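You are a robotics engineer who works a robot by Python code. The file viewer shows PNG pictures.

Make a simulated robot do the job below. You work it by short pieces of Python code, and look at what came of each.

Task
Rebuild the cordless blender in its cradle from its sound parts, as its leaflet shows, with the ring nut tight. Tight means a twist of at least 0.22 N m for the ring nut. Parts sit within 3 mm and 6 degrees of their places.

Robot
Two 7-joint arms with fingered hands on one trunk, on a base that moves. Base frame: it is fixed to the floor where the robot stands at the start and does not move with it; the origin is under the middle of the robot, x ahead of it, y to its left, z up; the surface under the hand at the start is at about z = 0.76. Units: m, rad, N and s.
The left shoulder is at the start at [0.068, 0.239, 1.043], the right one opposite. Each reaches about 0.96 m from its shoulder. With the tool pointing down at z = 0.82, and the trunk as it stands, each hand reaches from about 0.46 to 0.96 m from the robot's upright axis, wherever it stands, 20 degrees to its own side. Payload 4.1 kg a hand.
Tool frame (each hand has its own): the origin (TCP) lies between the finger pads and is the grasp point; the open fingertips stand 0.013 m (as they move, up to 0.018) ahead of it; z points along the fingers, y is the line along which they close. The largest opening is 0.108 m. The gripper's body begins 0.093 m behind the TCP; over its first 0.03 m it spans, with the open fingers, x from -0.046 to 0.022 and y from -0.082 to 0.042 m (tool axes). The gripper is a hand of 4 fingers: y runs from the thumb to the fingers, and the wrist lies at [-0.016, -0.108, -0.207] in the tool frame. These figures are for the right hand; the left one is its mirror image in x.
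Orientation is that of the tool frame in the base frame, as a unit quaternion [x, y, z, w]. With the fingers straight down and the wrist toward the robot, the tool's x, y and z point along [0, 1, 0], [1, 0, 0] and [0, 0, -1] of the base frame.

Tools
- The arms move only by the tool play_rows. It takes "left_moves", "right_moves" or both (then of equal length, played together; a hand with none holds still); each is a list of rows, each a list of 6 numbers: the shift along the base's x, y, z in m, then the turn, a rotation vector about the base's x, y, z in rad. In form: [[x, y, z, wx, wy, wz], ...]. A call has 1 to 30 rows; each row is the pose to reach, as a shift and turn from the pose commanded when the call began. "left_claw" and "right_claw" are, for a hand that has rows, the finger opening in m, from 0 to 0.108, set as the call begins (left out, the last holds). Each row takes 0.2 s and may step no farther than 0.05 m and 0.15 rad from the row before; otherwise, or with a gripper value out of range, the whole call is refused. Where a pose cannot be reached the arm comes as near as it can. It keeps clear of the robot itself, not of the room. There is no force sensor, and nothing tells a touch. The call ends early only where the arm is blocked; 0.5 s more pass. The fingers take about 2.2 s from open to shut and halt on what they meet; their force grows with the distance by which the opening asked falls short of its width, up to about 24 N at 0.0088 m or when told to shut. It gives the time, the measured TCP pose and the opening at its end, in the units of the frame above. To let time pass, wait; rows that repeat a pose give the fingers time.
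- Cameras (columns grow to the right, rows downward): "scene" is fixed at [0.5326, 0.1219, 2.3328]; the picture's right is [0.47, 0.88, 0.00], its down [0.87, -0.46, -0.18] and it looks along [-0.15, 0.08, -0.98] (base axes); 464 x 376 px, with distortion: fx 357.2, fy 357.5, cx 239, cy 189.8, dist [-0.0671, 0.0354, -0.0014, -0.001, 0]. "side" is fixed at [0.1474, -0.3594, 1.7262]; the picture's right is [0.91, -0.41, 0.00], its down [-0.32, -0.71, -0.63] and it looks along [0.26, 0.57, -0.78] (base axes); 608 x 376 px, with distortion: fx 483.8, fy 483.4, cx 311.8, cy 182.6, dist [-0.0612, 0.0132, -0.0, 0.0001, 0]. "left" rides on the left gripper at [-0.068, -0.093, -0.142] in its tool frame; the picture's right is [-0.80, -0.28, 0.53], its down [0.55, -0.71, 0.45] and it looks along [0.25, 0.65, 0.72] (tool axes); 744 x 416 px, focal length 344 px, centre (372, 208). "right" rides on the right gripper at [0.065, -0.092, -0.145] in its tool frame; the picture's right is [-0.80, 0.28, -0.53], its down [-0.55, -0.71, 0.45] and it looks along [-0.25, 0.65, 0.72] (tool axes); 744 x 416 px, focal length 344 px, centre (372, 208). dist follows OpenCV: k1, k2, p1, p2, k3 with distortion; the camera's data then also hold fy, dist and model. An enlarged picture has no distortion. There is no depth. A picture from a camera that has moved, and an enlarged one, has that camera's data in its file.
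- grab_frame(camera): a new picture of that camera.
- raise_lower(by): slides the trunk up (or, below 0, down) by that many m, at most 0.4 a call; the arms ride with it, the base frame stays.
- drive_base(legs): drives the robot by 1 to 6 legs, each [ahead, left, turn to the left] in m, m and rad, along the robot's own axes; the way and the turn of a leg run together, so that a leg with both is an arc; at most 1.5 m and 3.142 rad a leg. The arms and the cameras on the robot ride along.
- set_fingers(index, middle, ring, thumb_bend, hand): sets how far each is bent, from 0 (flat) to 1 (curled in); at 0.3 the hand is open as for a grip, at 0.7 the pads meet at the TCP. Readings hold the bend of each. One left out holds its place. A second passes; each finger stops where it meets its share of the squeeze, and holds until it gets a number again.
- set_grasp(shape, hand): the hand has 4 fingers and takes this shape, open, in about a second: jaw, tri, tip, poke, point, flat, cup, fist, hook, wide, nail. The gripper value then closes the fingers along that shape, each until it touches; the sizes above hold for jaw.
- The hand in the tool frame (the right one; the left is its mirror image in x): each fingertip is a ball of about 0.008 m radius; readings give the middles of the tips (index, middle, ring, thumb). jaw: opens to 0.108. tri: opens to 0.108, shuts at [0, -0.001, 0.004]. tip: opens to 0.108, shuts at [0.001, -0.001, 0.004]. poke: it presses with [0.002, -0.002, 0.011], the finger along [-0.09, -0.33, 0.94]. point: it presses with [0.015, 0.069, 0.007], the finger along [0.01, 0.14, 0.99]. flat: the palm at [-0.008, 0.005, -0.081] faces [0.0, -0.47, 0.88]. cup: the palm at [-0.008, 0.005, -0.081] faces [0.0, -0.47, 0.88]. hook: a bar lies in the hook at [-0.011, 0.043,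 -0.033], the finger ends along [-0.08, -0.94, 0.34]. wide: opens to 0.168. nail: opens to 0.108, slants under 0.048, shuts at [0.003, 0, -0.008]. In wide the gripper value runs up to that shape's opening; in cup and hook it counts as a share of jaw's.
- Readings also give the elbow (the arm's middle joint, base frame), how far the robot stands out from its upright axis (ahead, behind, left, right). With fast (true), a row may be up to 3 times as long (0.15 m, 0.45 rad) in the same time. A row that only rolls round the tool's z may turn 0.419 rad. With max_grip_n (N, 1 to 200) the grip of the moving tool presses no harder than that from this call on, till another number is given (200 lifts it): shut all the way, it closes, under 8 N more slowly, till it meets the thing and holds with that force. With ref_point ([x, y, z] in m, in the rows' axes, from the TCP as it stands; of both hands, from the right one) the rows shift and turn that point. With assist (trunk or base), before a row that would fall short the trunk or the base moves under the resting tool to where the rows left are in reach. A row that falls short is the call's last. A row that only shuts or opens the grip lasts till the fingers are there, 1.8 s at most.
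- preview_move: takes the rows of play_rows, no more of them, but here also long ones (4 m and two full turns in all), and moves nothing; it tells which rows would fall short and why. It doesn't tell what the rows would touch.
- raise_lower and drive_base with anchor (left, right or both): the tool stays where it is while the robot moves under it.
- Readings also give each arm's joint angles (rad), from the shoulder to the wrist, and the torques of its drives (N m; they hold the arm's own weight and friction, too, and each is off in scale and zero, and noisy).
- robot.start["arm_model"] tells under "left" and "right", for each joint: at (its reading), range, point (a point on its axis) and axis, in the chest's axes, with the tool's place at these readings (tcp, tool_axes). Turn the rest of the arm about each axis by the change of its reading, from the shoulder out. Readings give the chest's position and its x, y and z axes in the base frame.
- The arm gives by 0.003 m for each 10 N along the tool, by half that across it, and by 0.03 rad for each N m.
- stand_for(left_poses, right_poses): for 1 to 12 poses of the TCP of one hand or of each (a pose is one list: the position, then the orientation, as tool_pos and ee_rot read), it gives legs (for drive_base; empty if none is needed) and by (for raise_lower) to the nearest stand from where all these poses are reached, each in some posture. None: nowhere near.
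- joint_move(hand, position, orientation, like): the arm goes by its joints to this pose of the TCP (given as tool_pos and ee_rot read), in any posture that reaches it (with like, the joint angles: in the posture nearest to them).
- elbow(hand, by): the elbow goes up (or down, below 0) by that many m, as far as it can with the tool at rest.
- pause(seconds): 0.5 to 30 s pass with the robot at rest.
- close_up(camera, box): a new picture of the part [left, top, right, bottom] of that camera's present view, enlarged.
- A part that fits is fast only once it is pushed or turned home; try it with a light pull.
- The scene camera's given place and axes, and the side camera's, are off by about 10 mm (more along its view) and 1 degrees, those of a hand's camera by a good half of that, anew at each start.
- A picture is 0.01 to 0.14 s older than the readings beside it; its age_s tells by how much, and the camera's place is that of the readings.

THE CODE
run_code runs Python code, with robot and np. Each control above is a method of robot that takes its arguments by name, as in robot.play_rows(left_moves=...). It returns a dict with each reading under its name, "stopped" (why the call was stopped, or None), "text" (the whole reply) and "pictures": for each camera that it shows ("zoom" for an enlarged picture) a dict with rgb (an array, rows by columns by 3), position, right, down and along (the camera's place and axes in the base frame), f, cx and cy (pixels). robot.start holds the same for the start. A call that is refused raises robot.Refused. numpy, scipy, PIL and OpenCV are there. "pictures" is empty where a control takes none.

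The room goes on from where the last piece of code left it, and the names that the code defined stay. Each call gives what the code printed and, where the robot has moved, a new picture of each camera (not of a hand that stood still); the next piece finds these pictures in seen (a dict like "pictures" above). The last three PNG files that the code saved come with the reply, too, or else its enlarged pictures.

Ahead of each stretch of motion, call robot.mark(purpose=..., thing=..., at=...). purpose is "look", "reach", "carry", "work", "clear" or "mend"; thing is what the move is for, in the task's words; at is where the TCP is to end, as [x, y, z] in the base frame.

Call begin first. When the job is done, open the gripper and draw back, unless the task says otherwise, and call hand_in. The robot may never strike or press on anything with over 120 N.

Request:
begin()

```text
The code runs in /workdir/runs/start0.
t: 0.0
left_tool_pos: [0.439, 0.513, 1.0334]
left_ee_rot: [0.707, 0.707, -0.001, 0.0]
left_width: 0.1075
left_shape: jaw
left_bend: [0.3, 0.3, 0.3, 0.3]
left_fingertips: [[-0.0095, 0.0608, 0.0043], [0.0094, 0.0624, 0.0037], [0.0278, 0.0616, 0.0002], [0.0072, -0.0616, 0.0019]]
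left_joint angles: [-0.106, 1.477, 0.792, 2.231, 1.557, -1.634, 0.571]
left_joint torques: [5.85, 20.87, 7.82, -1.93, -1.19, 0.8, -0.02]
left_elbow: [0.0758, 0.6229, 1.0264]
right_tool_pos: [0.5919, 0.0564, 1.0722]
right_ee_rot: [0.707, 0.707, -0.001, 0.0]
right_width: 0.1077
right_shape: jaw
right_bend: [0.3, 0.3, 0.3, 0.3]
right_fingertips: [[0.0091, 0.0607, 0.0041], [-0.0099, 0.062, 0.0042], [-0.028, 0.062, 0.0004], [-0.0069, -0.0611, 0.0015]]
right_joint angles: [1.923, 0.646, -1.176, 1.52, -1.78, 1.614, -1.868]
right_joint torques: [19.37, 7.13, 8.83, -5.95, 0.07, -0.39, -0.06]
right_elbow: [0.4312, -0.2851, 1.2344]
trunk travel left (down, up): [-0.55, 0.39]
robot x, y, heading: [-0.0064, -0.0001, 0.002]
stands out: [0.673, 0.289, 0.697, 0.352]
chest position: [0.0039, 0.0013, 1.0431]
chest axes: [[1.0, 0.0, -0.0032], [0.0, 1.0, -0.0021], [0.0032, 0.0021, 1.0]]
at 0 s; pictures: scene, right, left, side
```

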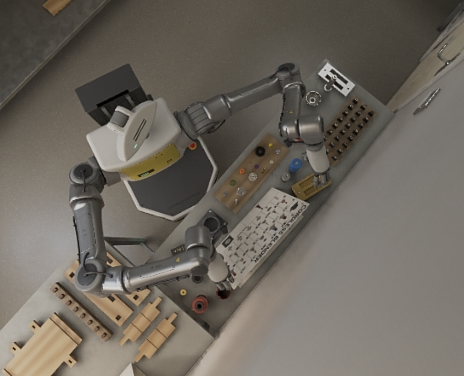

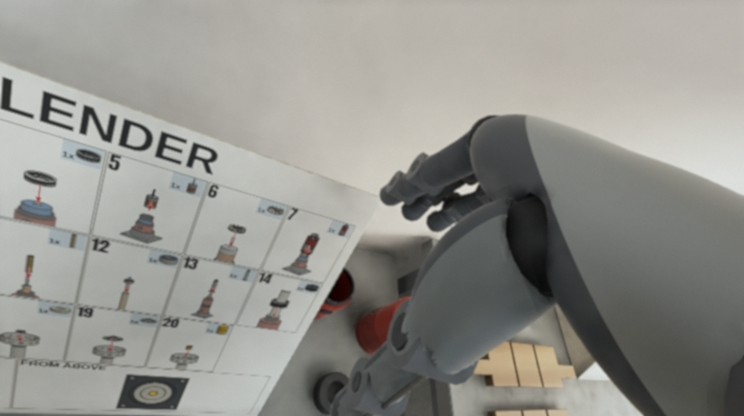

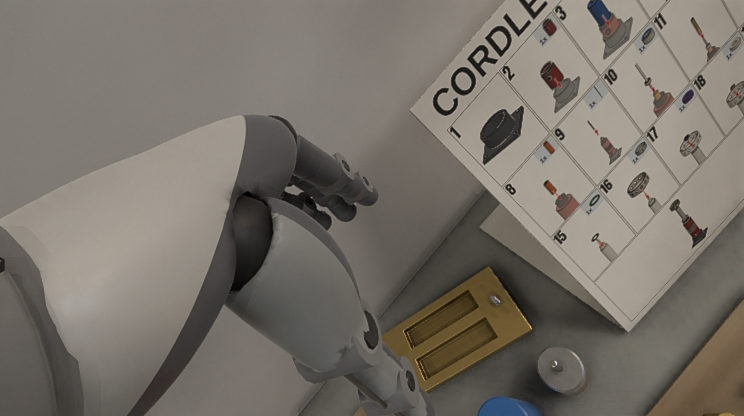

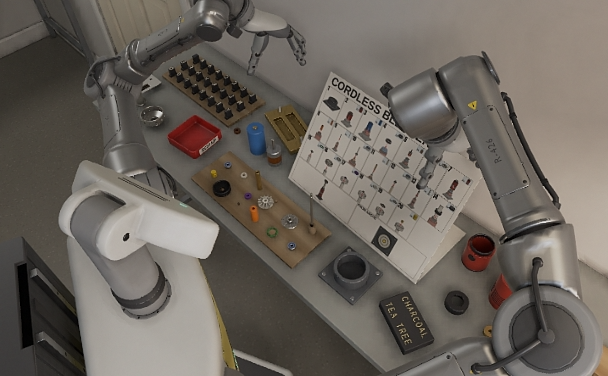

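```python
from PIL import Image
import cv2, os
def save(img,name,scale=1):
    im=Image.fromarray(np.asarray(img).astype(np.uint8))
    if scale!=1: im=im.resize((int(im.width*scale),int(im.height*scale)),Image.LANCZOS)
    im.save(name)
print(robot.start.keys())
print(robot.start['arm_model'])
z=robot.close_up(camera='side',box=[280,60,490,290])
print(z['text']); p=z['pictures']['zoom']; print(p['rgb'].shape,{k:v for k,v in p.items() if k!='rgb'})
save(p['rgb'],'a.png')
z=robot.close_up(camera='side',box=[180,140,340,280])
save(z['pictures']['zoom']['rgb'],'b.png')
z=robot.close_up(camera='side',box=[310,220,530,370])
save(z['pictures']['zoom']['rgb'],'c.png')
```

```text
dict_keys(['stopped', 'text', 't', 'left_tool_pos', 'left_ee_rot', 'left_width', 'left_shape', 'left_bend', 'left_fingertips', 'left_joint angles', 'left_joint torques', 'left_elbow', 'right_tool_pos', 'right_ee_rot', 'right_width', 'right_shape', 'right_bend', 'right_fingertips', 'right_joint angles', 'right_joint torques', 'right_elbow', 'trunk travel left (down, up)', 'robot x, y, heading', 'stands out', 'chest position', 'chest axes', 'pictures', 'arm_model'])
{'left': {'at': [-0.10647, 1.4762, 0.79168, 2.2314, 1.55666, -1.63398, 0.56985], 'range': [[-1.15192, 2.96706], [-0.40143, 2.56563], [-2.56563, 2.56563], [0.03491, 2.51327], [-2.86234, 2.86234], [-2.00713, 2.00713], [-3.00197, 3.00197]], 'point': [[0.0666, 0.1635, 0.0009], [0.0643, 0.237, 0.0011], [0.0597, 0.3513, -0.0093], [0.073, 0.6208, -0.0134], [0.1533, 0.5903, 0.0556], [0.3228, 0.5238, 0.2023], [0.3561, 0.5239, 0.1585]], 'axis': [[0.001, -0.9547, -0.2975], [0.9947, 0.0316, -0.0983], [0.0406, -0.9951, 0.0904], [0.641, -0.0435, -0.7663], [-0.6301, 0.5402, -0.5578], [-0.4291, -0.8409, -0.3297], [-0.606, -0.0026, 0.7954]], 'slides': [False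, False, False, False, False, False, False], 'tcp': [0.4321, 0.5083, -0.0042], 'tool_axes': [[-0.0001, 1.0, 0.0032], [1.0, 0.0, 0.0053], [0.0053, 0.0032, -1.0]]}, 'right': {'at': [1.92423, 0.64647, -1.17635, 1.51966, -1.77954, 1.61495, -1.86733], 'range': [[-1.15192, 2.96706], [-0.40143, 2.56563], [-2.56563, 2.56563], [0.03491, 2.51327], [-2.86234, 2.86234], [-2.00713, 2.00713], [-3.00197, 3.00197]], 'point': [[0.0666, -0.1679, 0.0002], [0.087, -0.2329, 0.0281], [0.1882, -0.2592, 0.0756], [0.4294, -0.29, 0.1926], [0.4786, -0.198, 0.228], [0.4751, 0.0355, 0.2385], [0.5084, 0.0357, 0.1948]], 'axis': [[-0.0009, -0.956, 0.2935], [0.3489, -0.2754, -0.8958], [0.8811, -0.2291, 0.4137], [-0.4448, -0.1046, 0.8895], [0.2053, 0.9548, 0.2149], [-0.7607, 0.2938, -0.5787], [0.6061, 0.0026, -0.7954]], 'slides': [False, False, False, False, False, False, False], 'tcp': [0.5844, 0.0524, 0.0322], 'tool_axes': [[-0.0001, 1.0, 0.0031], [1.0, 0.0001, 0.0054], [0.0054, 0.0031, -1.0]]}}
1.62 times; it has an f, cx and cy of its own
(378, 608, 3) {'position': array([ 0.1474, -0.3594,  1.7262]), 'right': array([ 0.9126, -0.4088,  0.    ]), 'down': array([-0.3189, -0.712 , -0.6256]), 'along': array([ 0.2558,  0.5709, -0.7801]), 'f': 784.4, 'cx': 183.6, 'cy': 201.3, 'age_s': 0.057}
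at 0 s; pictures: a.png, b.png, c.png
```

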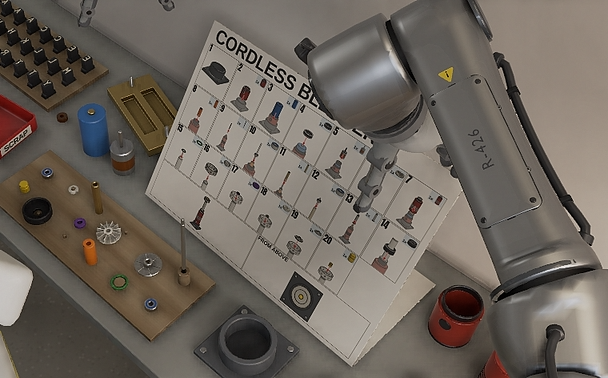

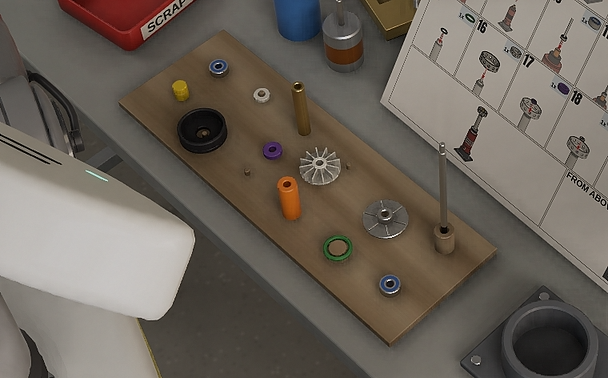

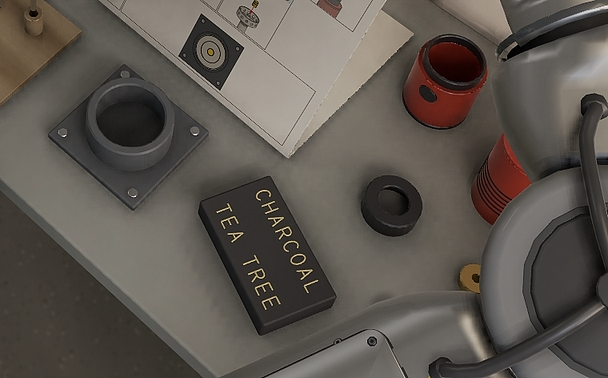

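```python
def zoom(cam,box,name=None):
    z=robot.close_up(camera=cam,box=[int(b) for b in box])
    p=z['pictures']['zoom']
    if name: save(p['rgb'],name)
    return p
def mosaic(cam,box,sc=5,name=None):
    # tile zooms, and re-project to a big pinhole picture
    l,t,r,b=box
    W,H={'side':(608,376),'scene':(464,376),'left':(744,416),'right':(744,416)}[cam]
    tw,th=int(W/sc),int(H/sc)
    ps=[]
    nx=max(1,int(np.ceil((r-l-tw)/(tw*0.85)))+1); ny=max(1,int(np.ceil((b-t-th)/(th*0.85)))+1)
    xs=np.linspace(l,max(l,r-tw),nx) if nx>1 else [max(0,min(W-tw,(l+r-tw)/2))]
    ys=np.linspace(t,max(t,b-th),ny) if ny>1 else [max(0,min(H-th,(t+b-th)/2))]
    for y in ys:
        for x in xs:
            ps.append(zoom(cam,[x,y,x+tw,y+th]))
    f=ps[0]['f']
    x0=min(-p['cx']*f/p['f'] for p in ps); y0=min(-p['cy']*f/p['f'] for p in ps)
    x1=max((p['rgb'].shape[1]-p['cx'])*f/p['f'] for p in ps); y1=max((p['rgb'].shape[0]-p['cy'])*f/p['f'] for p in ps)
    out=np.zeros((int(y1-y0),int(x1-x0),3),np.float32); wt=np.zeros(out.shape[:2],np.float32)
    for p in ps:
        s=f/p['f']
        M=np.array([[s,0,-p['cx']*s-x0],[0,s,-p['cy']*s-y0]])
        w=cv2.warpAffine(np.ones(p['rgb'].shape[:2],np.float32),M,(out.shape[1],out.shape[0]))
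        out+=cv2.warpAffine(p['rgb'].astype(np.float32),M,(out.shape[1],out.shape[0])); wt+=w
    out=(out/np.maximum(wt,1e-3)[...,None]).clip(0,255).astype(np.uint8)
    q=dict(ps[0]); q.update(rgb=out,f=f,cx=-x0,cy=-y0)
    if name: save(out,name)
    return q
L1=mosaic('left',[440,0,744,330],4,'a.png')
R1=mosaic('right',[0,120,380,416],4,'b.png')
S1=mosaic('side',[285,65,485,290],6,'c.png')
print(L1['rgb'].shape,R1['rgb'].shape,S1['rgb'].shape)
```

```text
(1320, 1216, 3) (1184, 1520, 3) (1368, 1210, 3)
at 0 s; pictures: a.png, b.png, c.png
```

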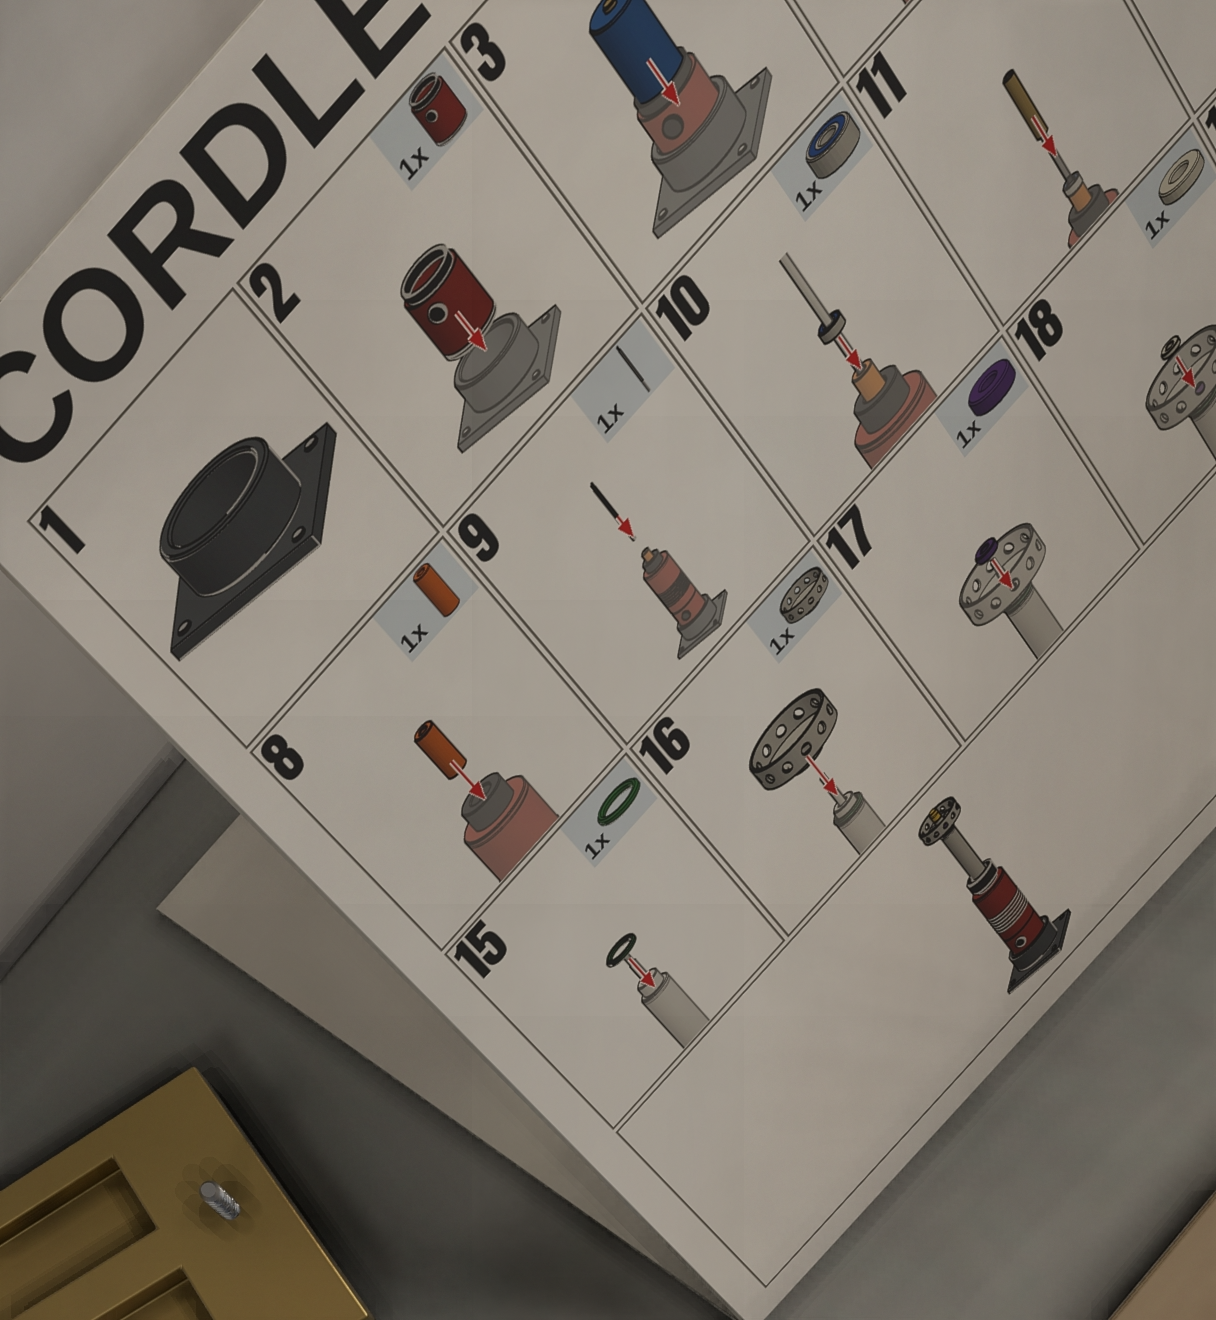

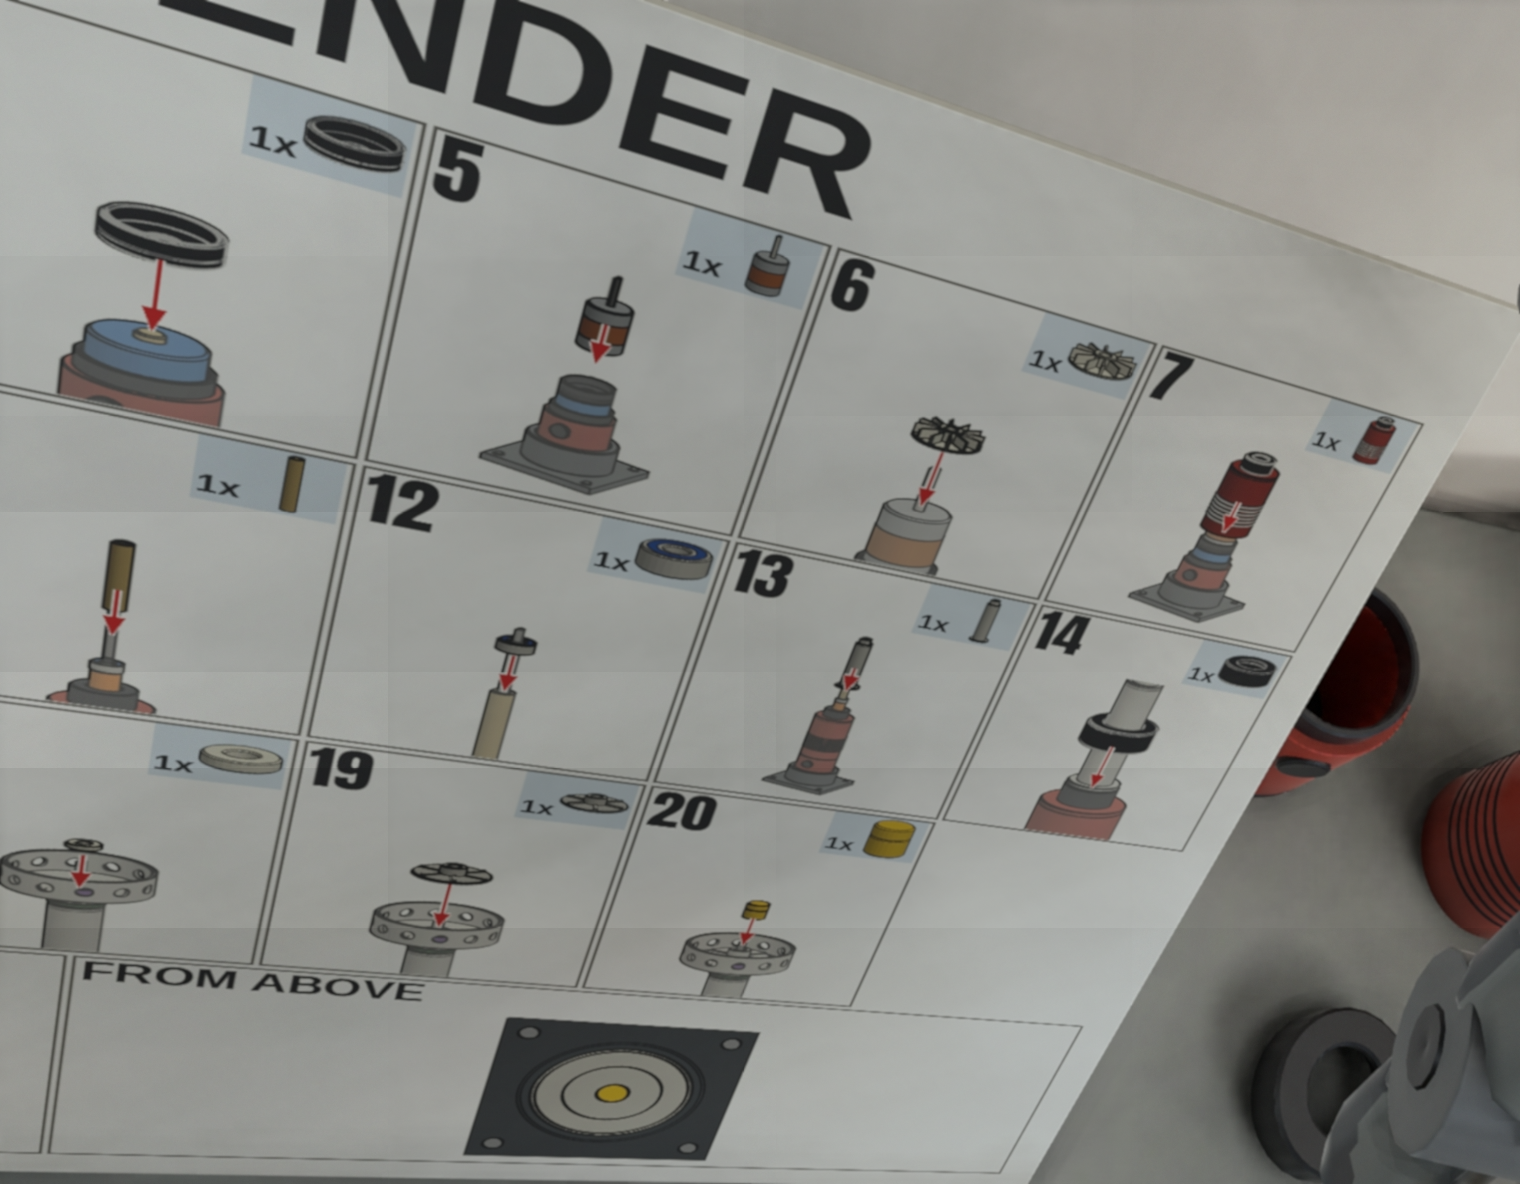

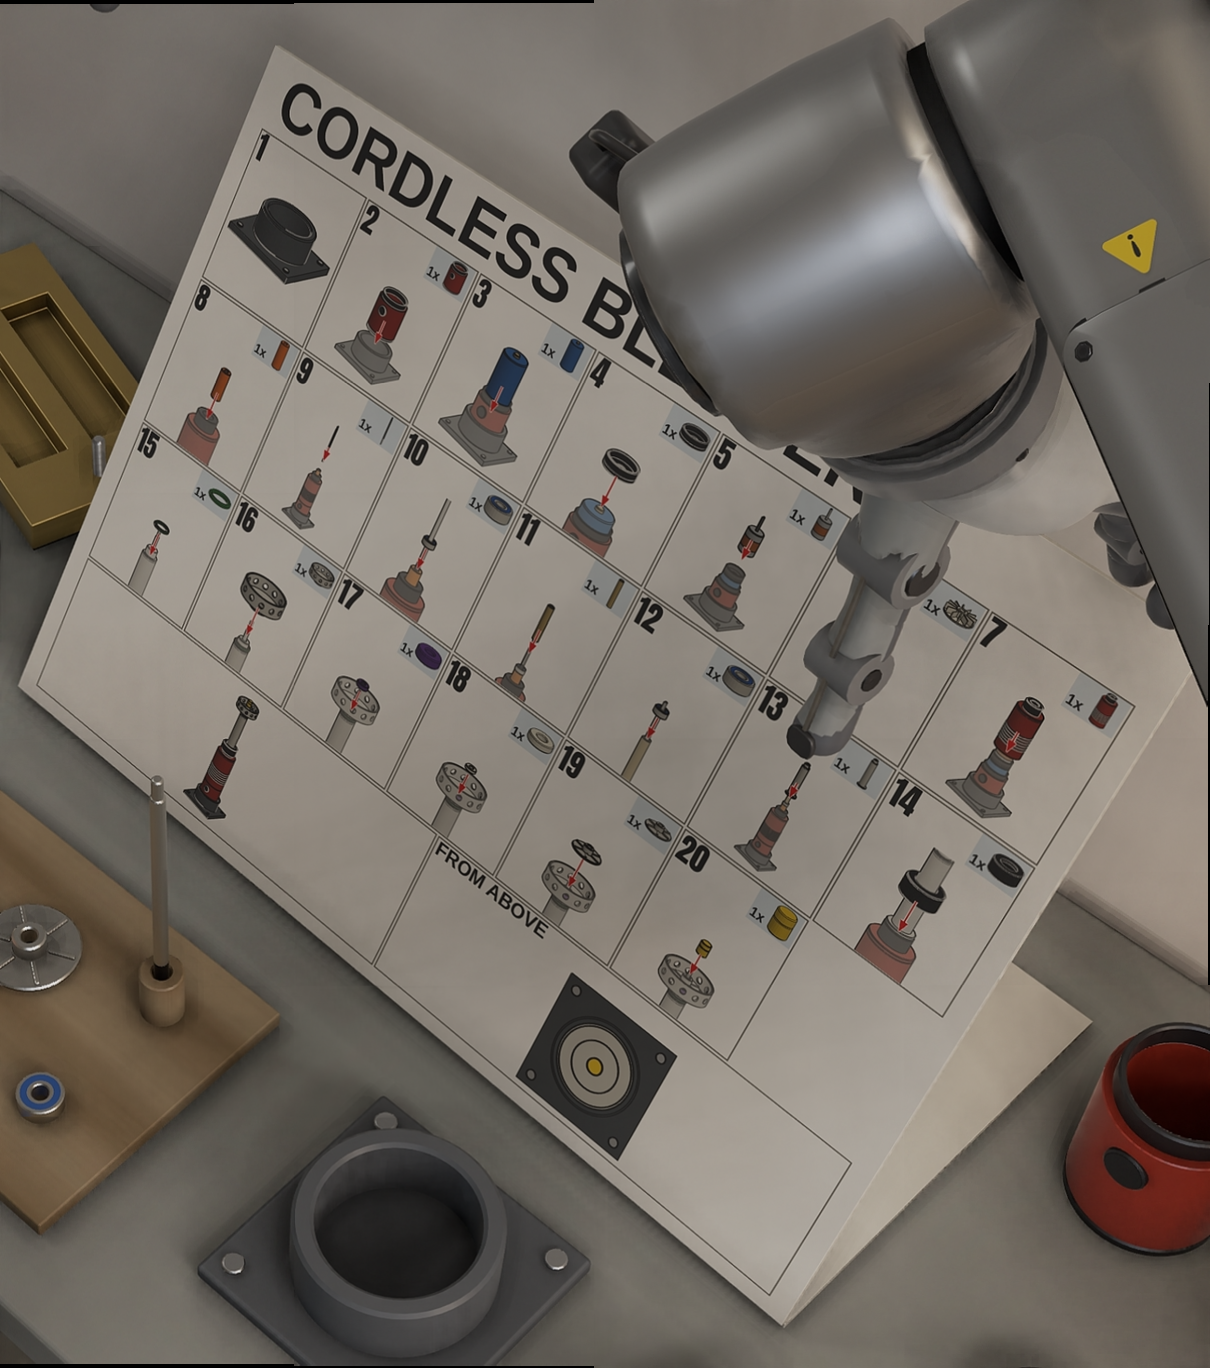

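```python
S2=mosaic('side',[130,90,335,275],6,'a.png')
S3=mosaic('side',[310,220,530,376],6,'b.png')
C1=mosaic('scene',[150,50,390,340],5,'c.png')
```

```text
at 0 s; pictures: a.png, b.png, c.png
```

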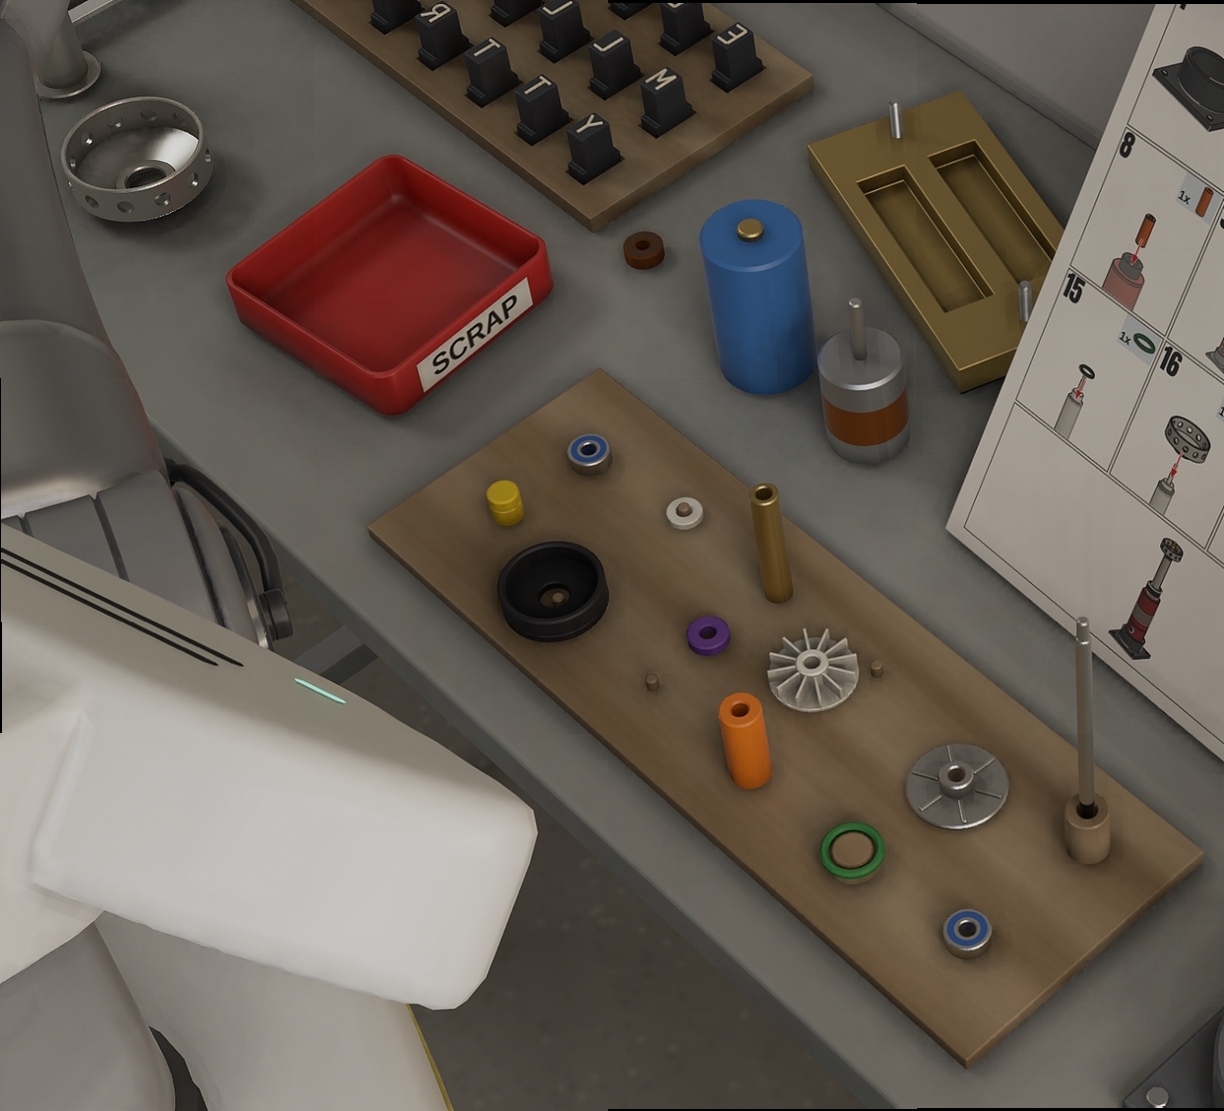

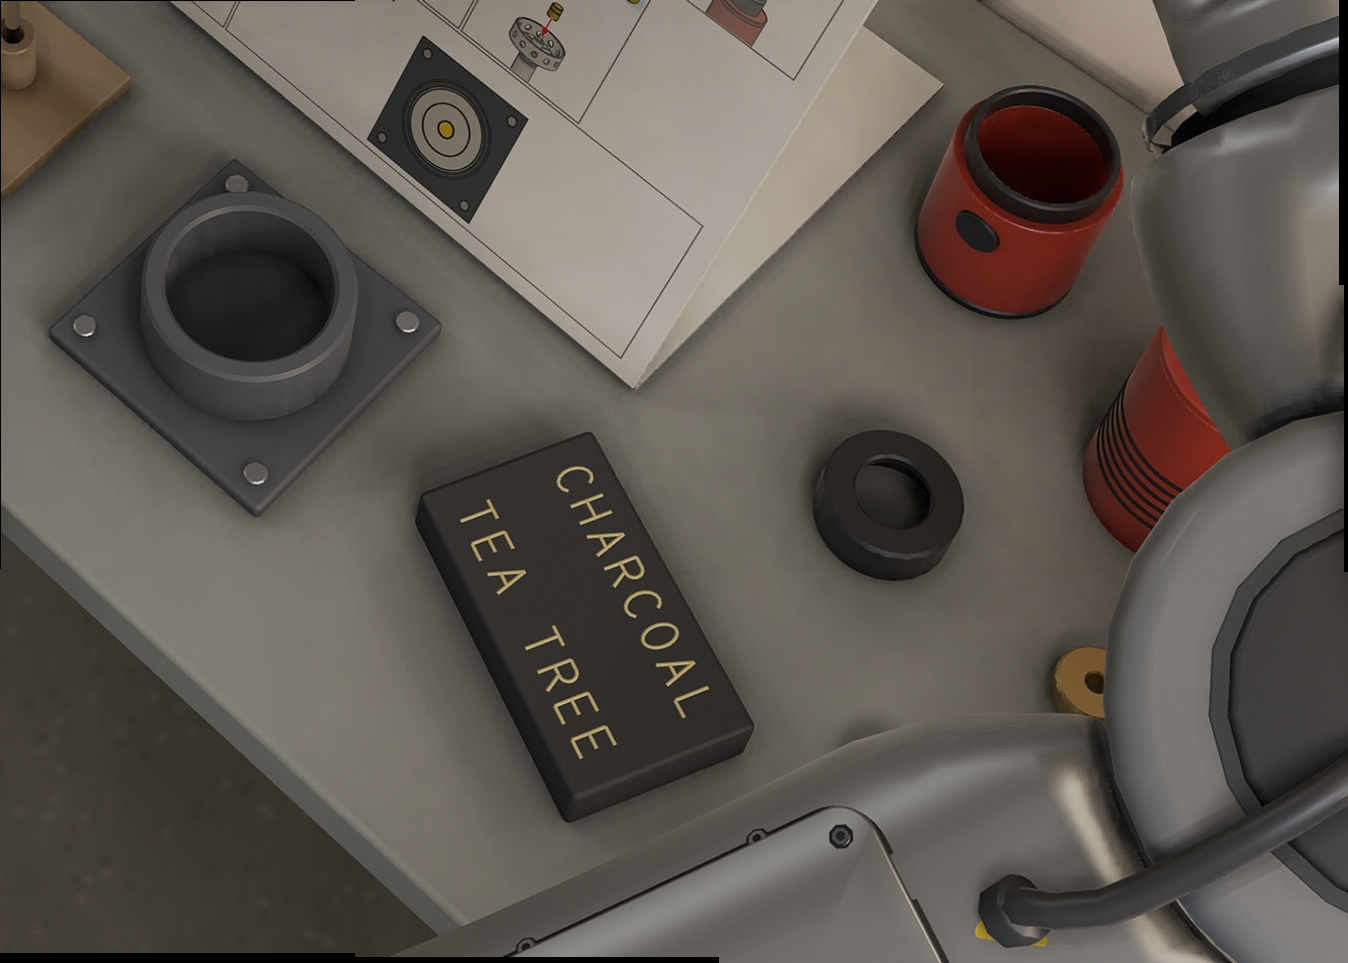

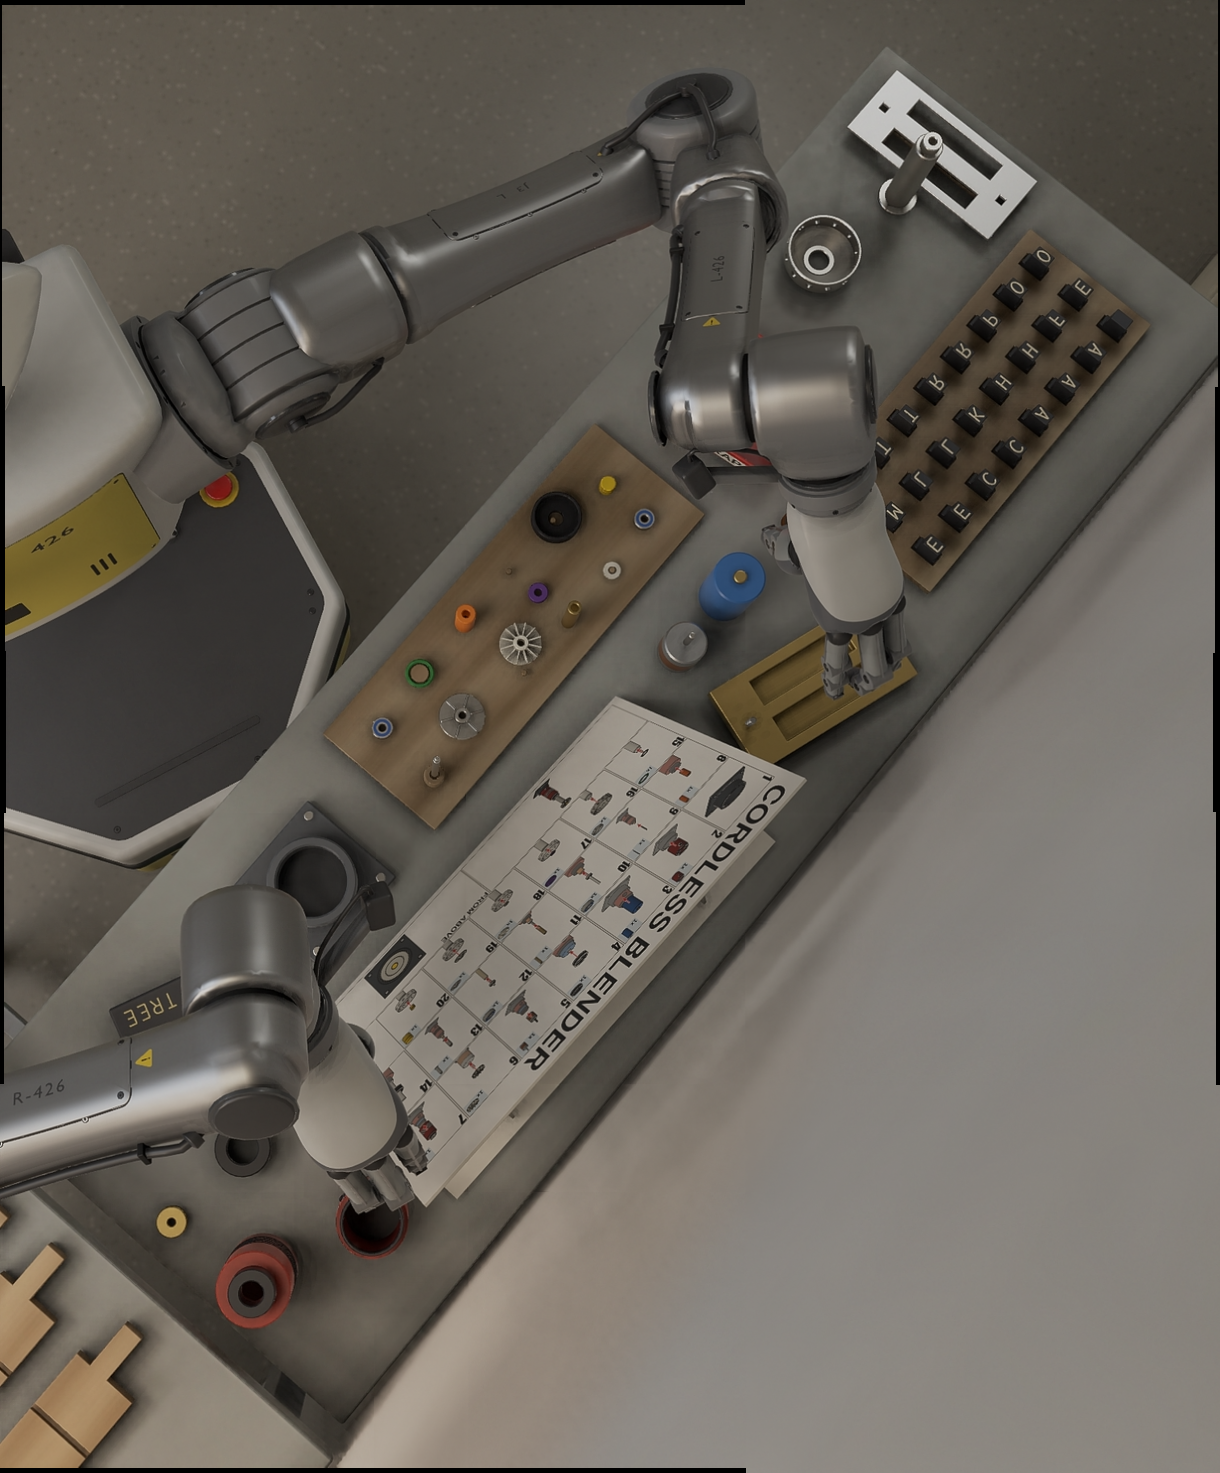

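```python
from scipy.spatial.transform import Rotation as Rot
from scipy.optimize import least_squares
np.set_printoptions(precision=4,suppress=True,linewidth=160)
def camR(p):
    R=np.array([p['right'],p['down'],p['along']],float).T
    u,_,vt=np.linalg.svd(R); return u@vt
def ray(p,uv):
    d=camR(p)@np.array([(uv[0]-p['cx'])/p['f'],(uv[1]-p['cy'])/p['f'],1.0])
    return np.array(p['position'],float),d/np.linalg.norm(d)
def proj(p,X):
    X=np.atleast_2d(X); c=(X-np.array(p['position']))@camR(p)
    r=np.c_[c[:,0]/c[:,2]*p['f']+p['cx'],c[:,1]/c[:,2]*p['f']+p['cy']]
    return r
def tri(obs):
    A=np.zeros((3,3));b=np.zeros(3);rs=[ray(p,uv) for p,uv in obs]
    for o,d in rs:
        M=np.eye(3)-np.outer(d,d);A+=M;b+=M@o
    X=np.linalg.solve(A,b)
    return X,[float(np.linalg.norm(np.cross(X-o,d))) for o,d in rs]
def onz(p,uv,z):
    o,d=ray(p,uv); return o+d*(z-o[2])/d[2]
F={'cap':((504,492),(607,483)),'brgA':((589,449),(645,518)),'washer':((684,510),(612,570)),'seat':((553,580),(556,517)),'seal':((708,632),(538,592)),
'spacer':((765,493),(574,607)),'fan':((812,661),(520,642)),'coupler':((741,709),(466,613)),'blade':((956,773),(462,715)),'oring':((852,849),(419,672)),'brgB':((967,928),(381,727)),
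'shaft':((1082,622),(436,760)),'batt':((750,229),(740,576)),'motor':((855,302),(692,635)),'b1':((601,369),(703,513)),'b2':((369,528),(596,425)),'b3':((968,1060),(325,738)),'b4':((1203,852),(433,828)),'bell':((133,147),(824,250))}
for k,(a,b) in F.items():
    X,e=tri([(S2,a),(C1,b)]); print(k,X,np.round(e[0]*2,4))
for k,(a,b) in {'cradle':((249,283),(312,880)),'cup':((1044,148),(372,1222)),'nut':((890,492),(242,1147)),'brass':((1095,680),(171,1221)),'bolt':((85,325),(313,817)),'bolt2':((236,184),(381,877))}.items():
    X,e=tri([(S3,a),(C1,b)]); print(k,X,np.round(e[0]*2,4))
for k,(a,b) in {'leafTL':((275,46),(806,778)),'leafBL':((20,686),(616,697))}.items():
    X,e=tri([(S1,a),(C1,b)]); print(k,X,np.round(e[0]*2,4))
print('leafBR',onz(S1,(783,1326),0.76),'TR',onz(C1,(427,1206),0.99))
print('tube base',onz(C1,(897,196),0.76),'upper',onz(C1,(268,1262),0.76))
for uv in [(886,47),(1220,310),(340,1425),(30,1180),(10,1045),(300,720)]: print(uv,onz(C1,uv,0.76))
```

```text
cap [0.2117 0.4474 0.8291] 0.0633
brgA [0.2526 0.4632 0.8204] 0.0626
washer [0.279  0.4149 0.82  ] 0.061
seat [0.2169 0.3933 0.83  ] 0.0614
seal [0.2665 0.3476 0.8239] 0.0607
spacer [0.3015 0.3597 0.8794] 0.0582
fan [0.2985 0.3115 0.8313] 0.0593
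coupler [0.2604 0.2794 0.8613] 0.0592
blade [0.3301 0.2369 0.8342] 0.0569
oring [0.281  0.2219 0.8339] 0.0589
brgB [0.3071 0.1707 0.8371] 0.0569
shaft [0.3673 0.1933 0.9587] 0.0489
batt [0.3445 0.4943 0.8841] 0.0584
motor [0.369  0.4334 0.8874] 0.0568
b1 [0.272  0.5116 0.8138] 0.0643
b2 [0.156  0.47   0.8082] 0.0642
b3 [0.2899 0.1252 0.8267] 0.0536
b4 [0.4021 0.1688 0.8306] 0.0556
bell [0.1144 0.7276 0.8215] 0.0682
cradle [0.3946 0.0594 0.8632] 0.0523
cup [ 0.6519 -0.0207  0.8967] 0.0453
nut [ 0.5537 -0.0899  0.8561] 0.0456
brass [ 0.5772 -0.167   0.8541] 0.0441
bolt [0.3451 0.0839 0.8295] 0.0537
bolt2 [0.417  0.1107 0.8337] 0.0535
leafTL [0.5168 0.4186 1.0535] 0.0469
leafBL [0.377  0.3632 0.8168] 0.0586
leafBR [ 0.5546 -0.0066  0.76  ] TR [0.6391 0.0455 0.99  ]
tube base [0.0481 0.8581 0.76  ] upper [ 0.6346 -0.1087  0.76  ]
(886, 47) [-0.0893  0.9268  0.76  ]
(1220, 310) [0.2885 1.067  0.76  ]
(340, 1425) [ 0.7801 -0.115   0.76  ]
(30, 1180) [ 0.4783 -0.2582  0.76  ]
(10, 1045) [ 0.3675 -0.2243  0.76  ]
(300, 720) [0.2307 0.129  0.76  ]
at 0 s; pictures: none, as the robot has not moved
```

```python
import time
LF=mosaic('left',[260,130,744,416],3,'a.png')
RF=mosaic('right',[270,130,620,416],3,'b.png')
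S4=mosaic('side',[150,0,350,120],6,'c.png')
print(LF['position'],LF['right'],LF['down'],LF['along'],LF['f'])
print({k:v for k,v in robot.start['pictures']['left'].items() if k!='rgb'})
print(repr(robot.start['left_tool_pos']),repr(robot.start['left_ee_rot']))
```

```text
[0.3459 0.4459 1.1761] [-0.2817 -0.7993 -0.5308] [-0.7074  0.5468 -0.4478] [ 0.6482  0.2494 -0.7195] 1032.0
{'position': array([0.3459, 0.4459, 1.1761]), 'right': array([-0.2817, -0.7993, -0.5308]), 'down': array([-0.7074,  0.5468, -0.4478]), 'along': array([ 0.6482,  0.2494, -0.7195]), 'f': 344.0, 'cx': 372.0, 'cy': 208.0, 'age_s': 0.035}
[0.439, 0.513, 1.0334] [0.707, 0.707, -0.001, 0.0]
at 0 s; pictures: a.png, b.png, c.png
```

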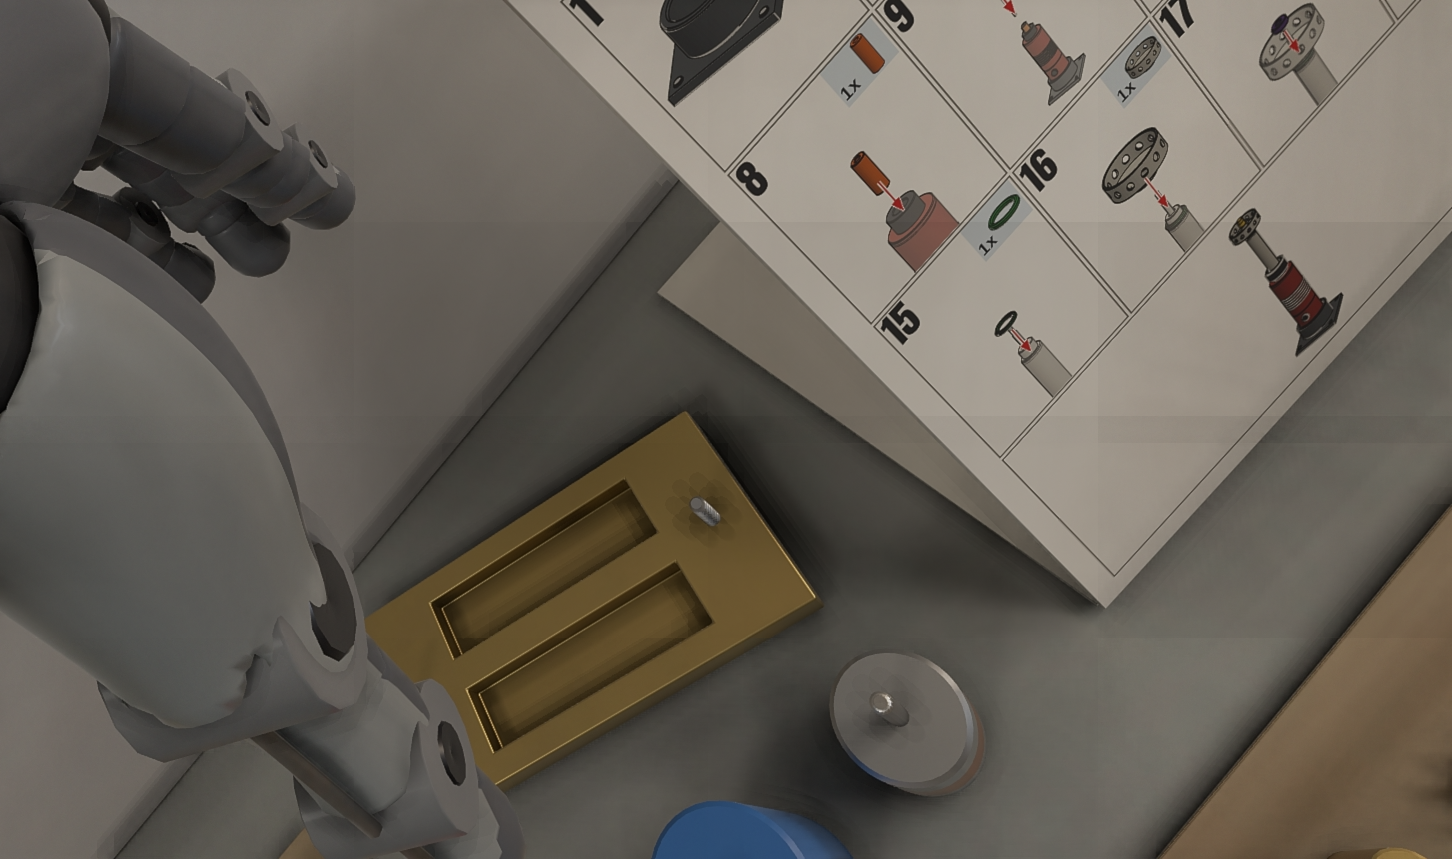

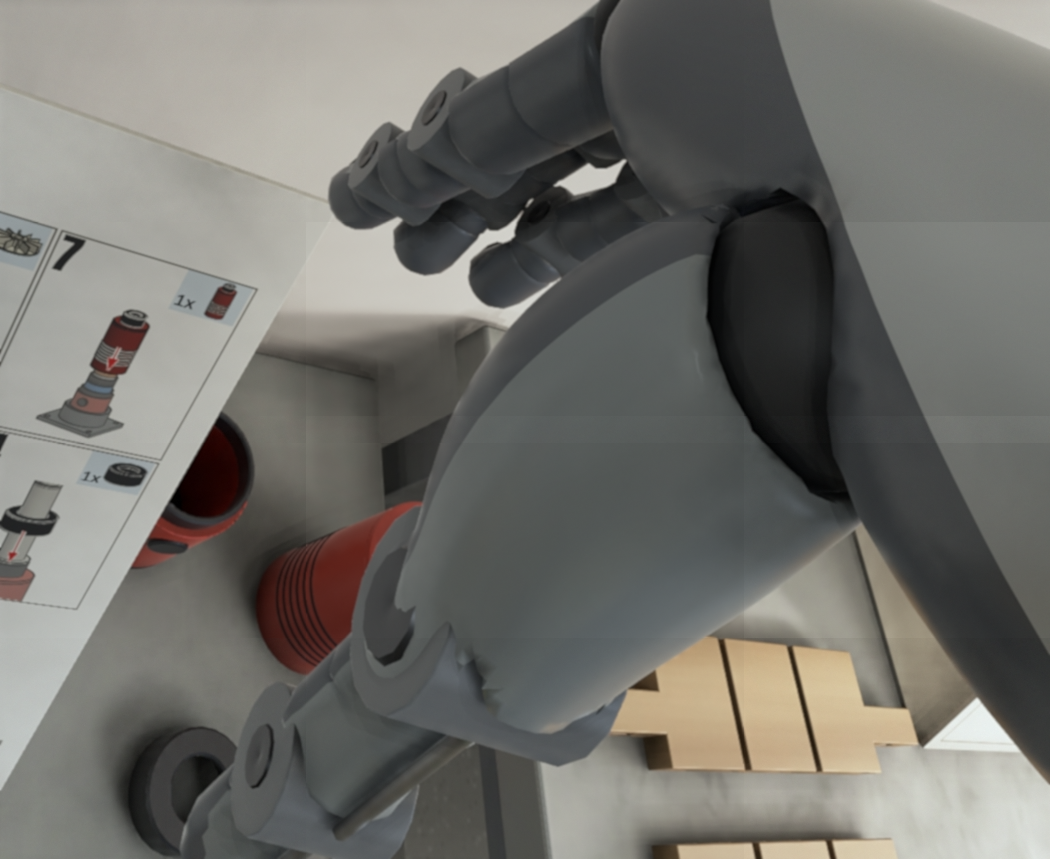

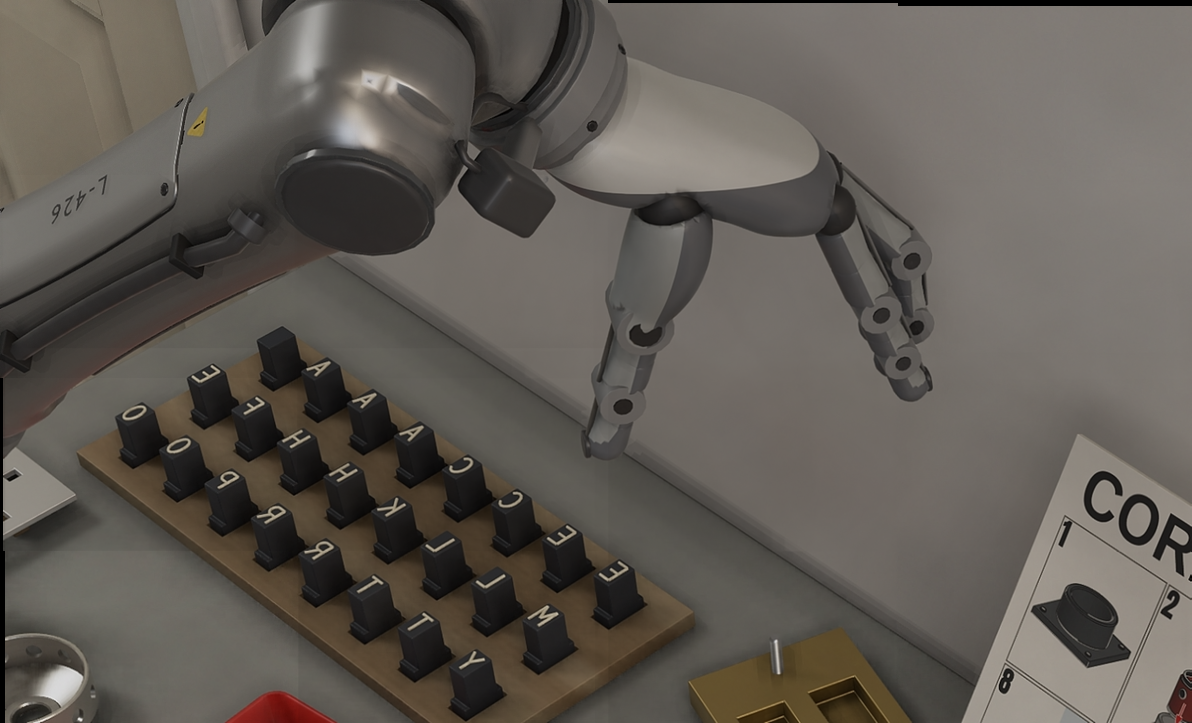

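```python
import pickle
for p,c in [(L1,'left'),(LF,'left'),(R1,'right'),(RF,'right'),(S1,'side'),(S2,'side'),(S3,'side'),(S4,'side'),(C1,'scene')]: p['cam']=c
# leaflet template frame
TW,TH=1500,1000
Hs=cv2.getPerspectiveTransform(np.float32([[262,128],[1134,706],[770,1294],[37,685]]),np.float32([[50,120],[1450,120],[1450,970],[50,970]]))
def hom(H,pts):
    return cv2.perspectiveTransform(np.array(pts,np.float64).reshape(-1,1,2),H).reshape(-1,2)
def Hfrom(src,spts): return cv2.findHomography(np.float64(src),hom(Hs,spts),0)[0]
HL=Hfrom([(30,521),(766,1286),(447,953),(642,314),(1005,335),(449,45)],[(262,128),(37,685),(143,423),(412,432),(453,659),(480,274)])
HR=Hfrom([(1422,424),(1000,1173),(612,1093),(436,128),(305,741),(1183,851)],[(1134,706),(770,1294),(594,1066),(720,434),(567,743),(942,1016)])
HC=Hfrom([(806,778),(616,697),(395,966),(427,1206)],[(275,46),(20,686),(594,1066),(1193,672)])
W={k:cv2.warpPerspective(p['rgb'],H,(TW,TH),flags=cv2.INTER_CUBIC) for k,p,H in [('S',S1,Hs),('L',L1,HL),('R',R1,HR),('C',C1,HC)]}
save(np.vstack([np.hstack([W['S'],W['L']]),np.hstack([W['R'],W['C']])]),'a.png',0.5)
```

```text
at 0 s; pictures: a.png
```

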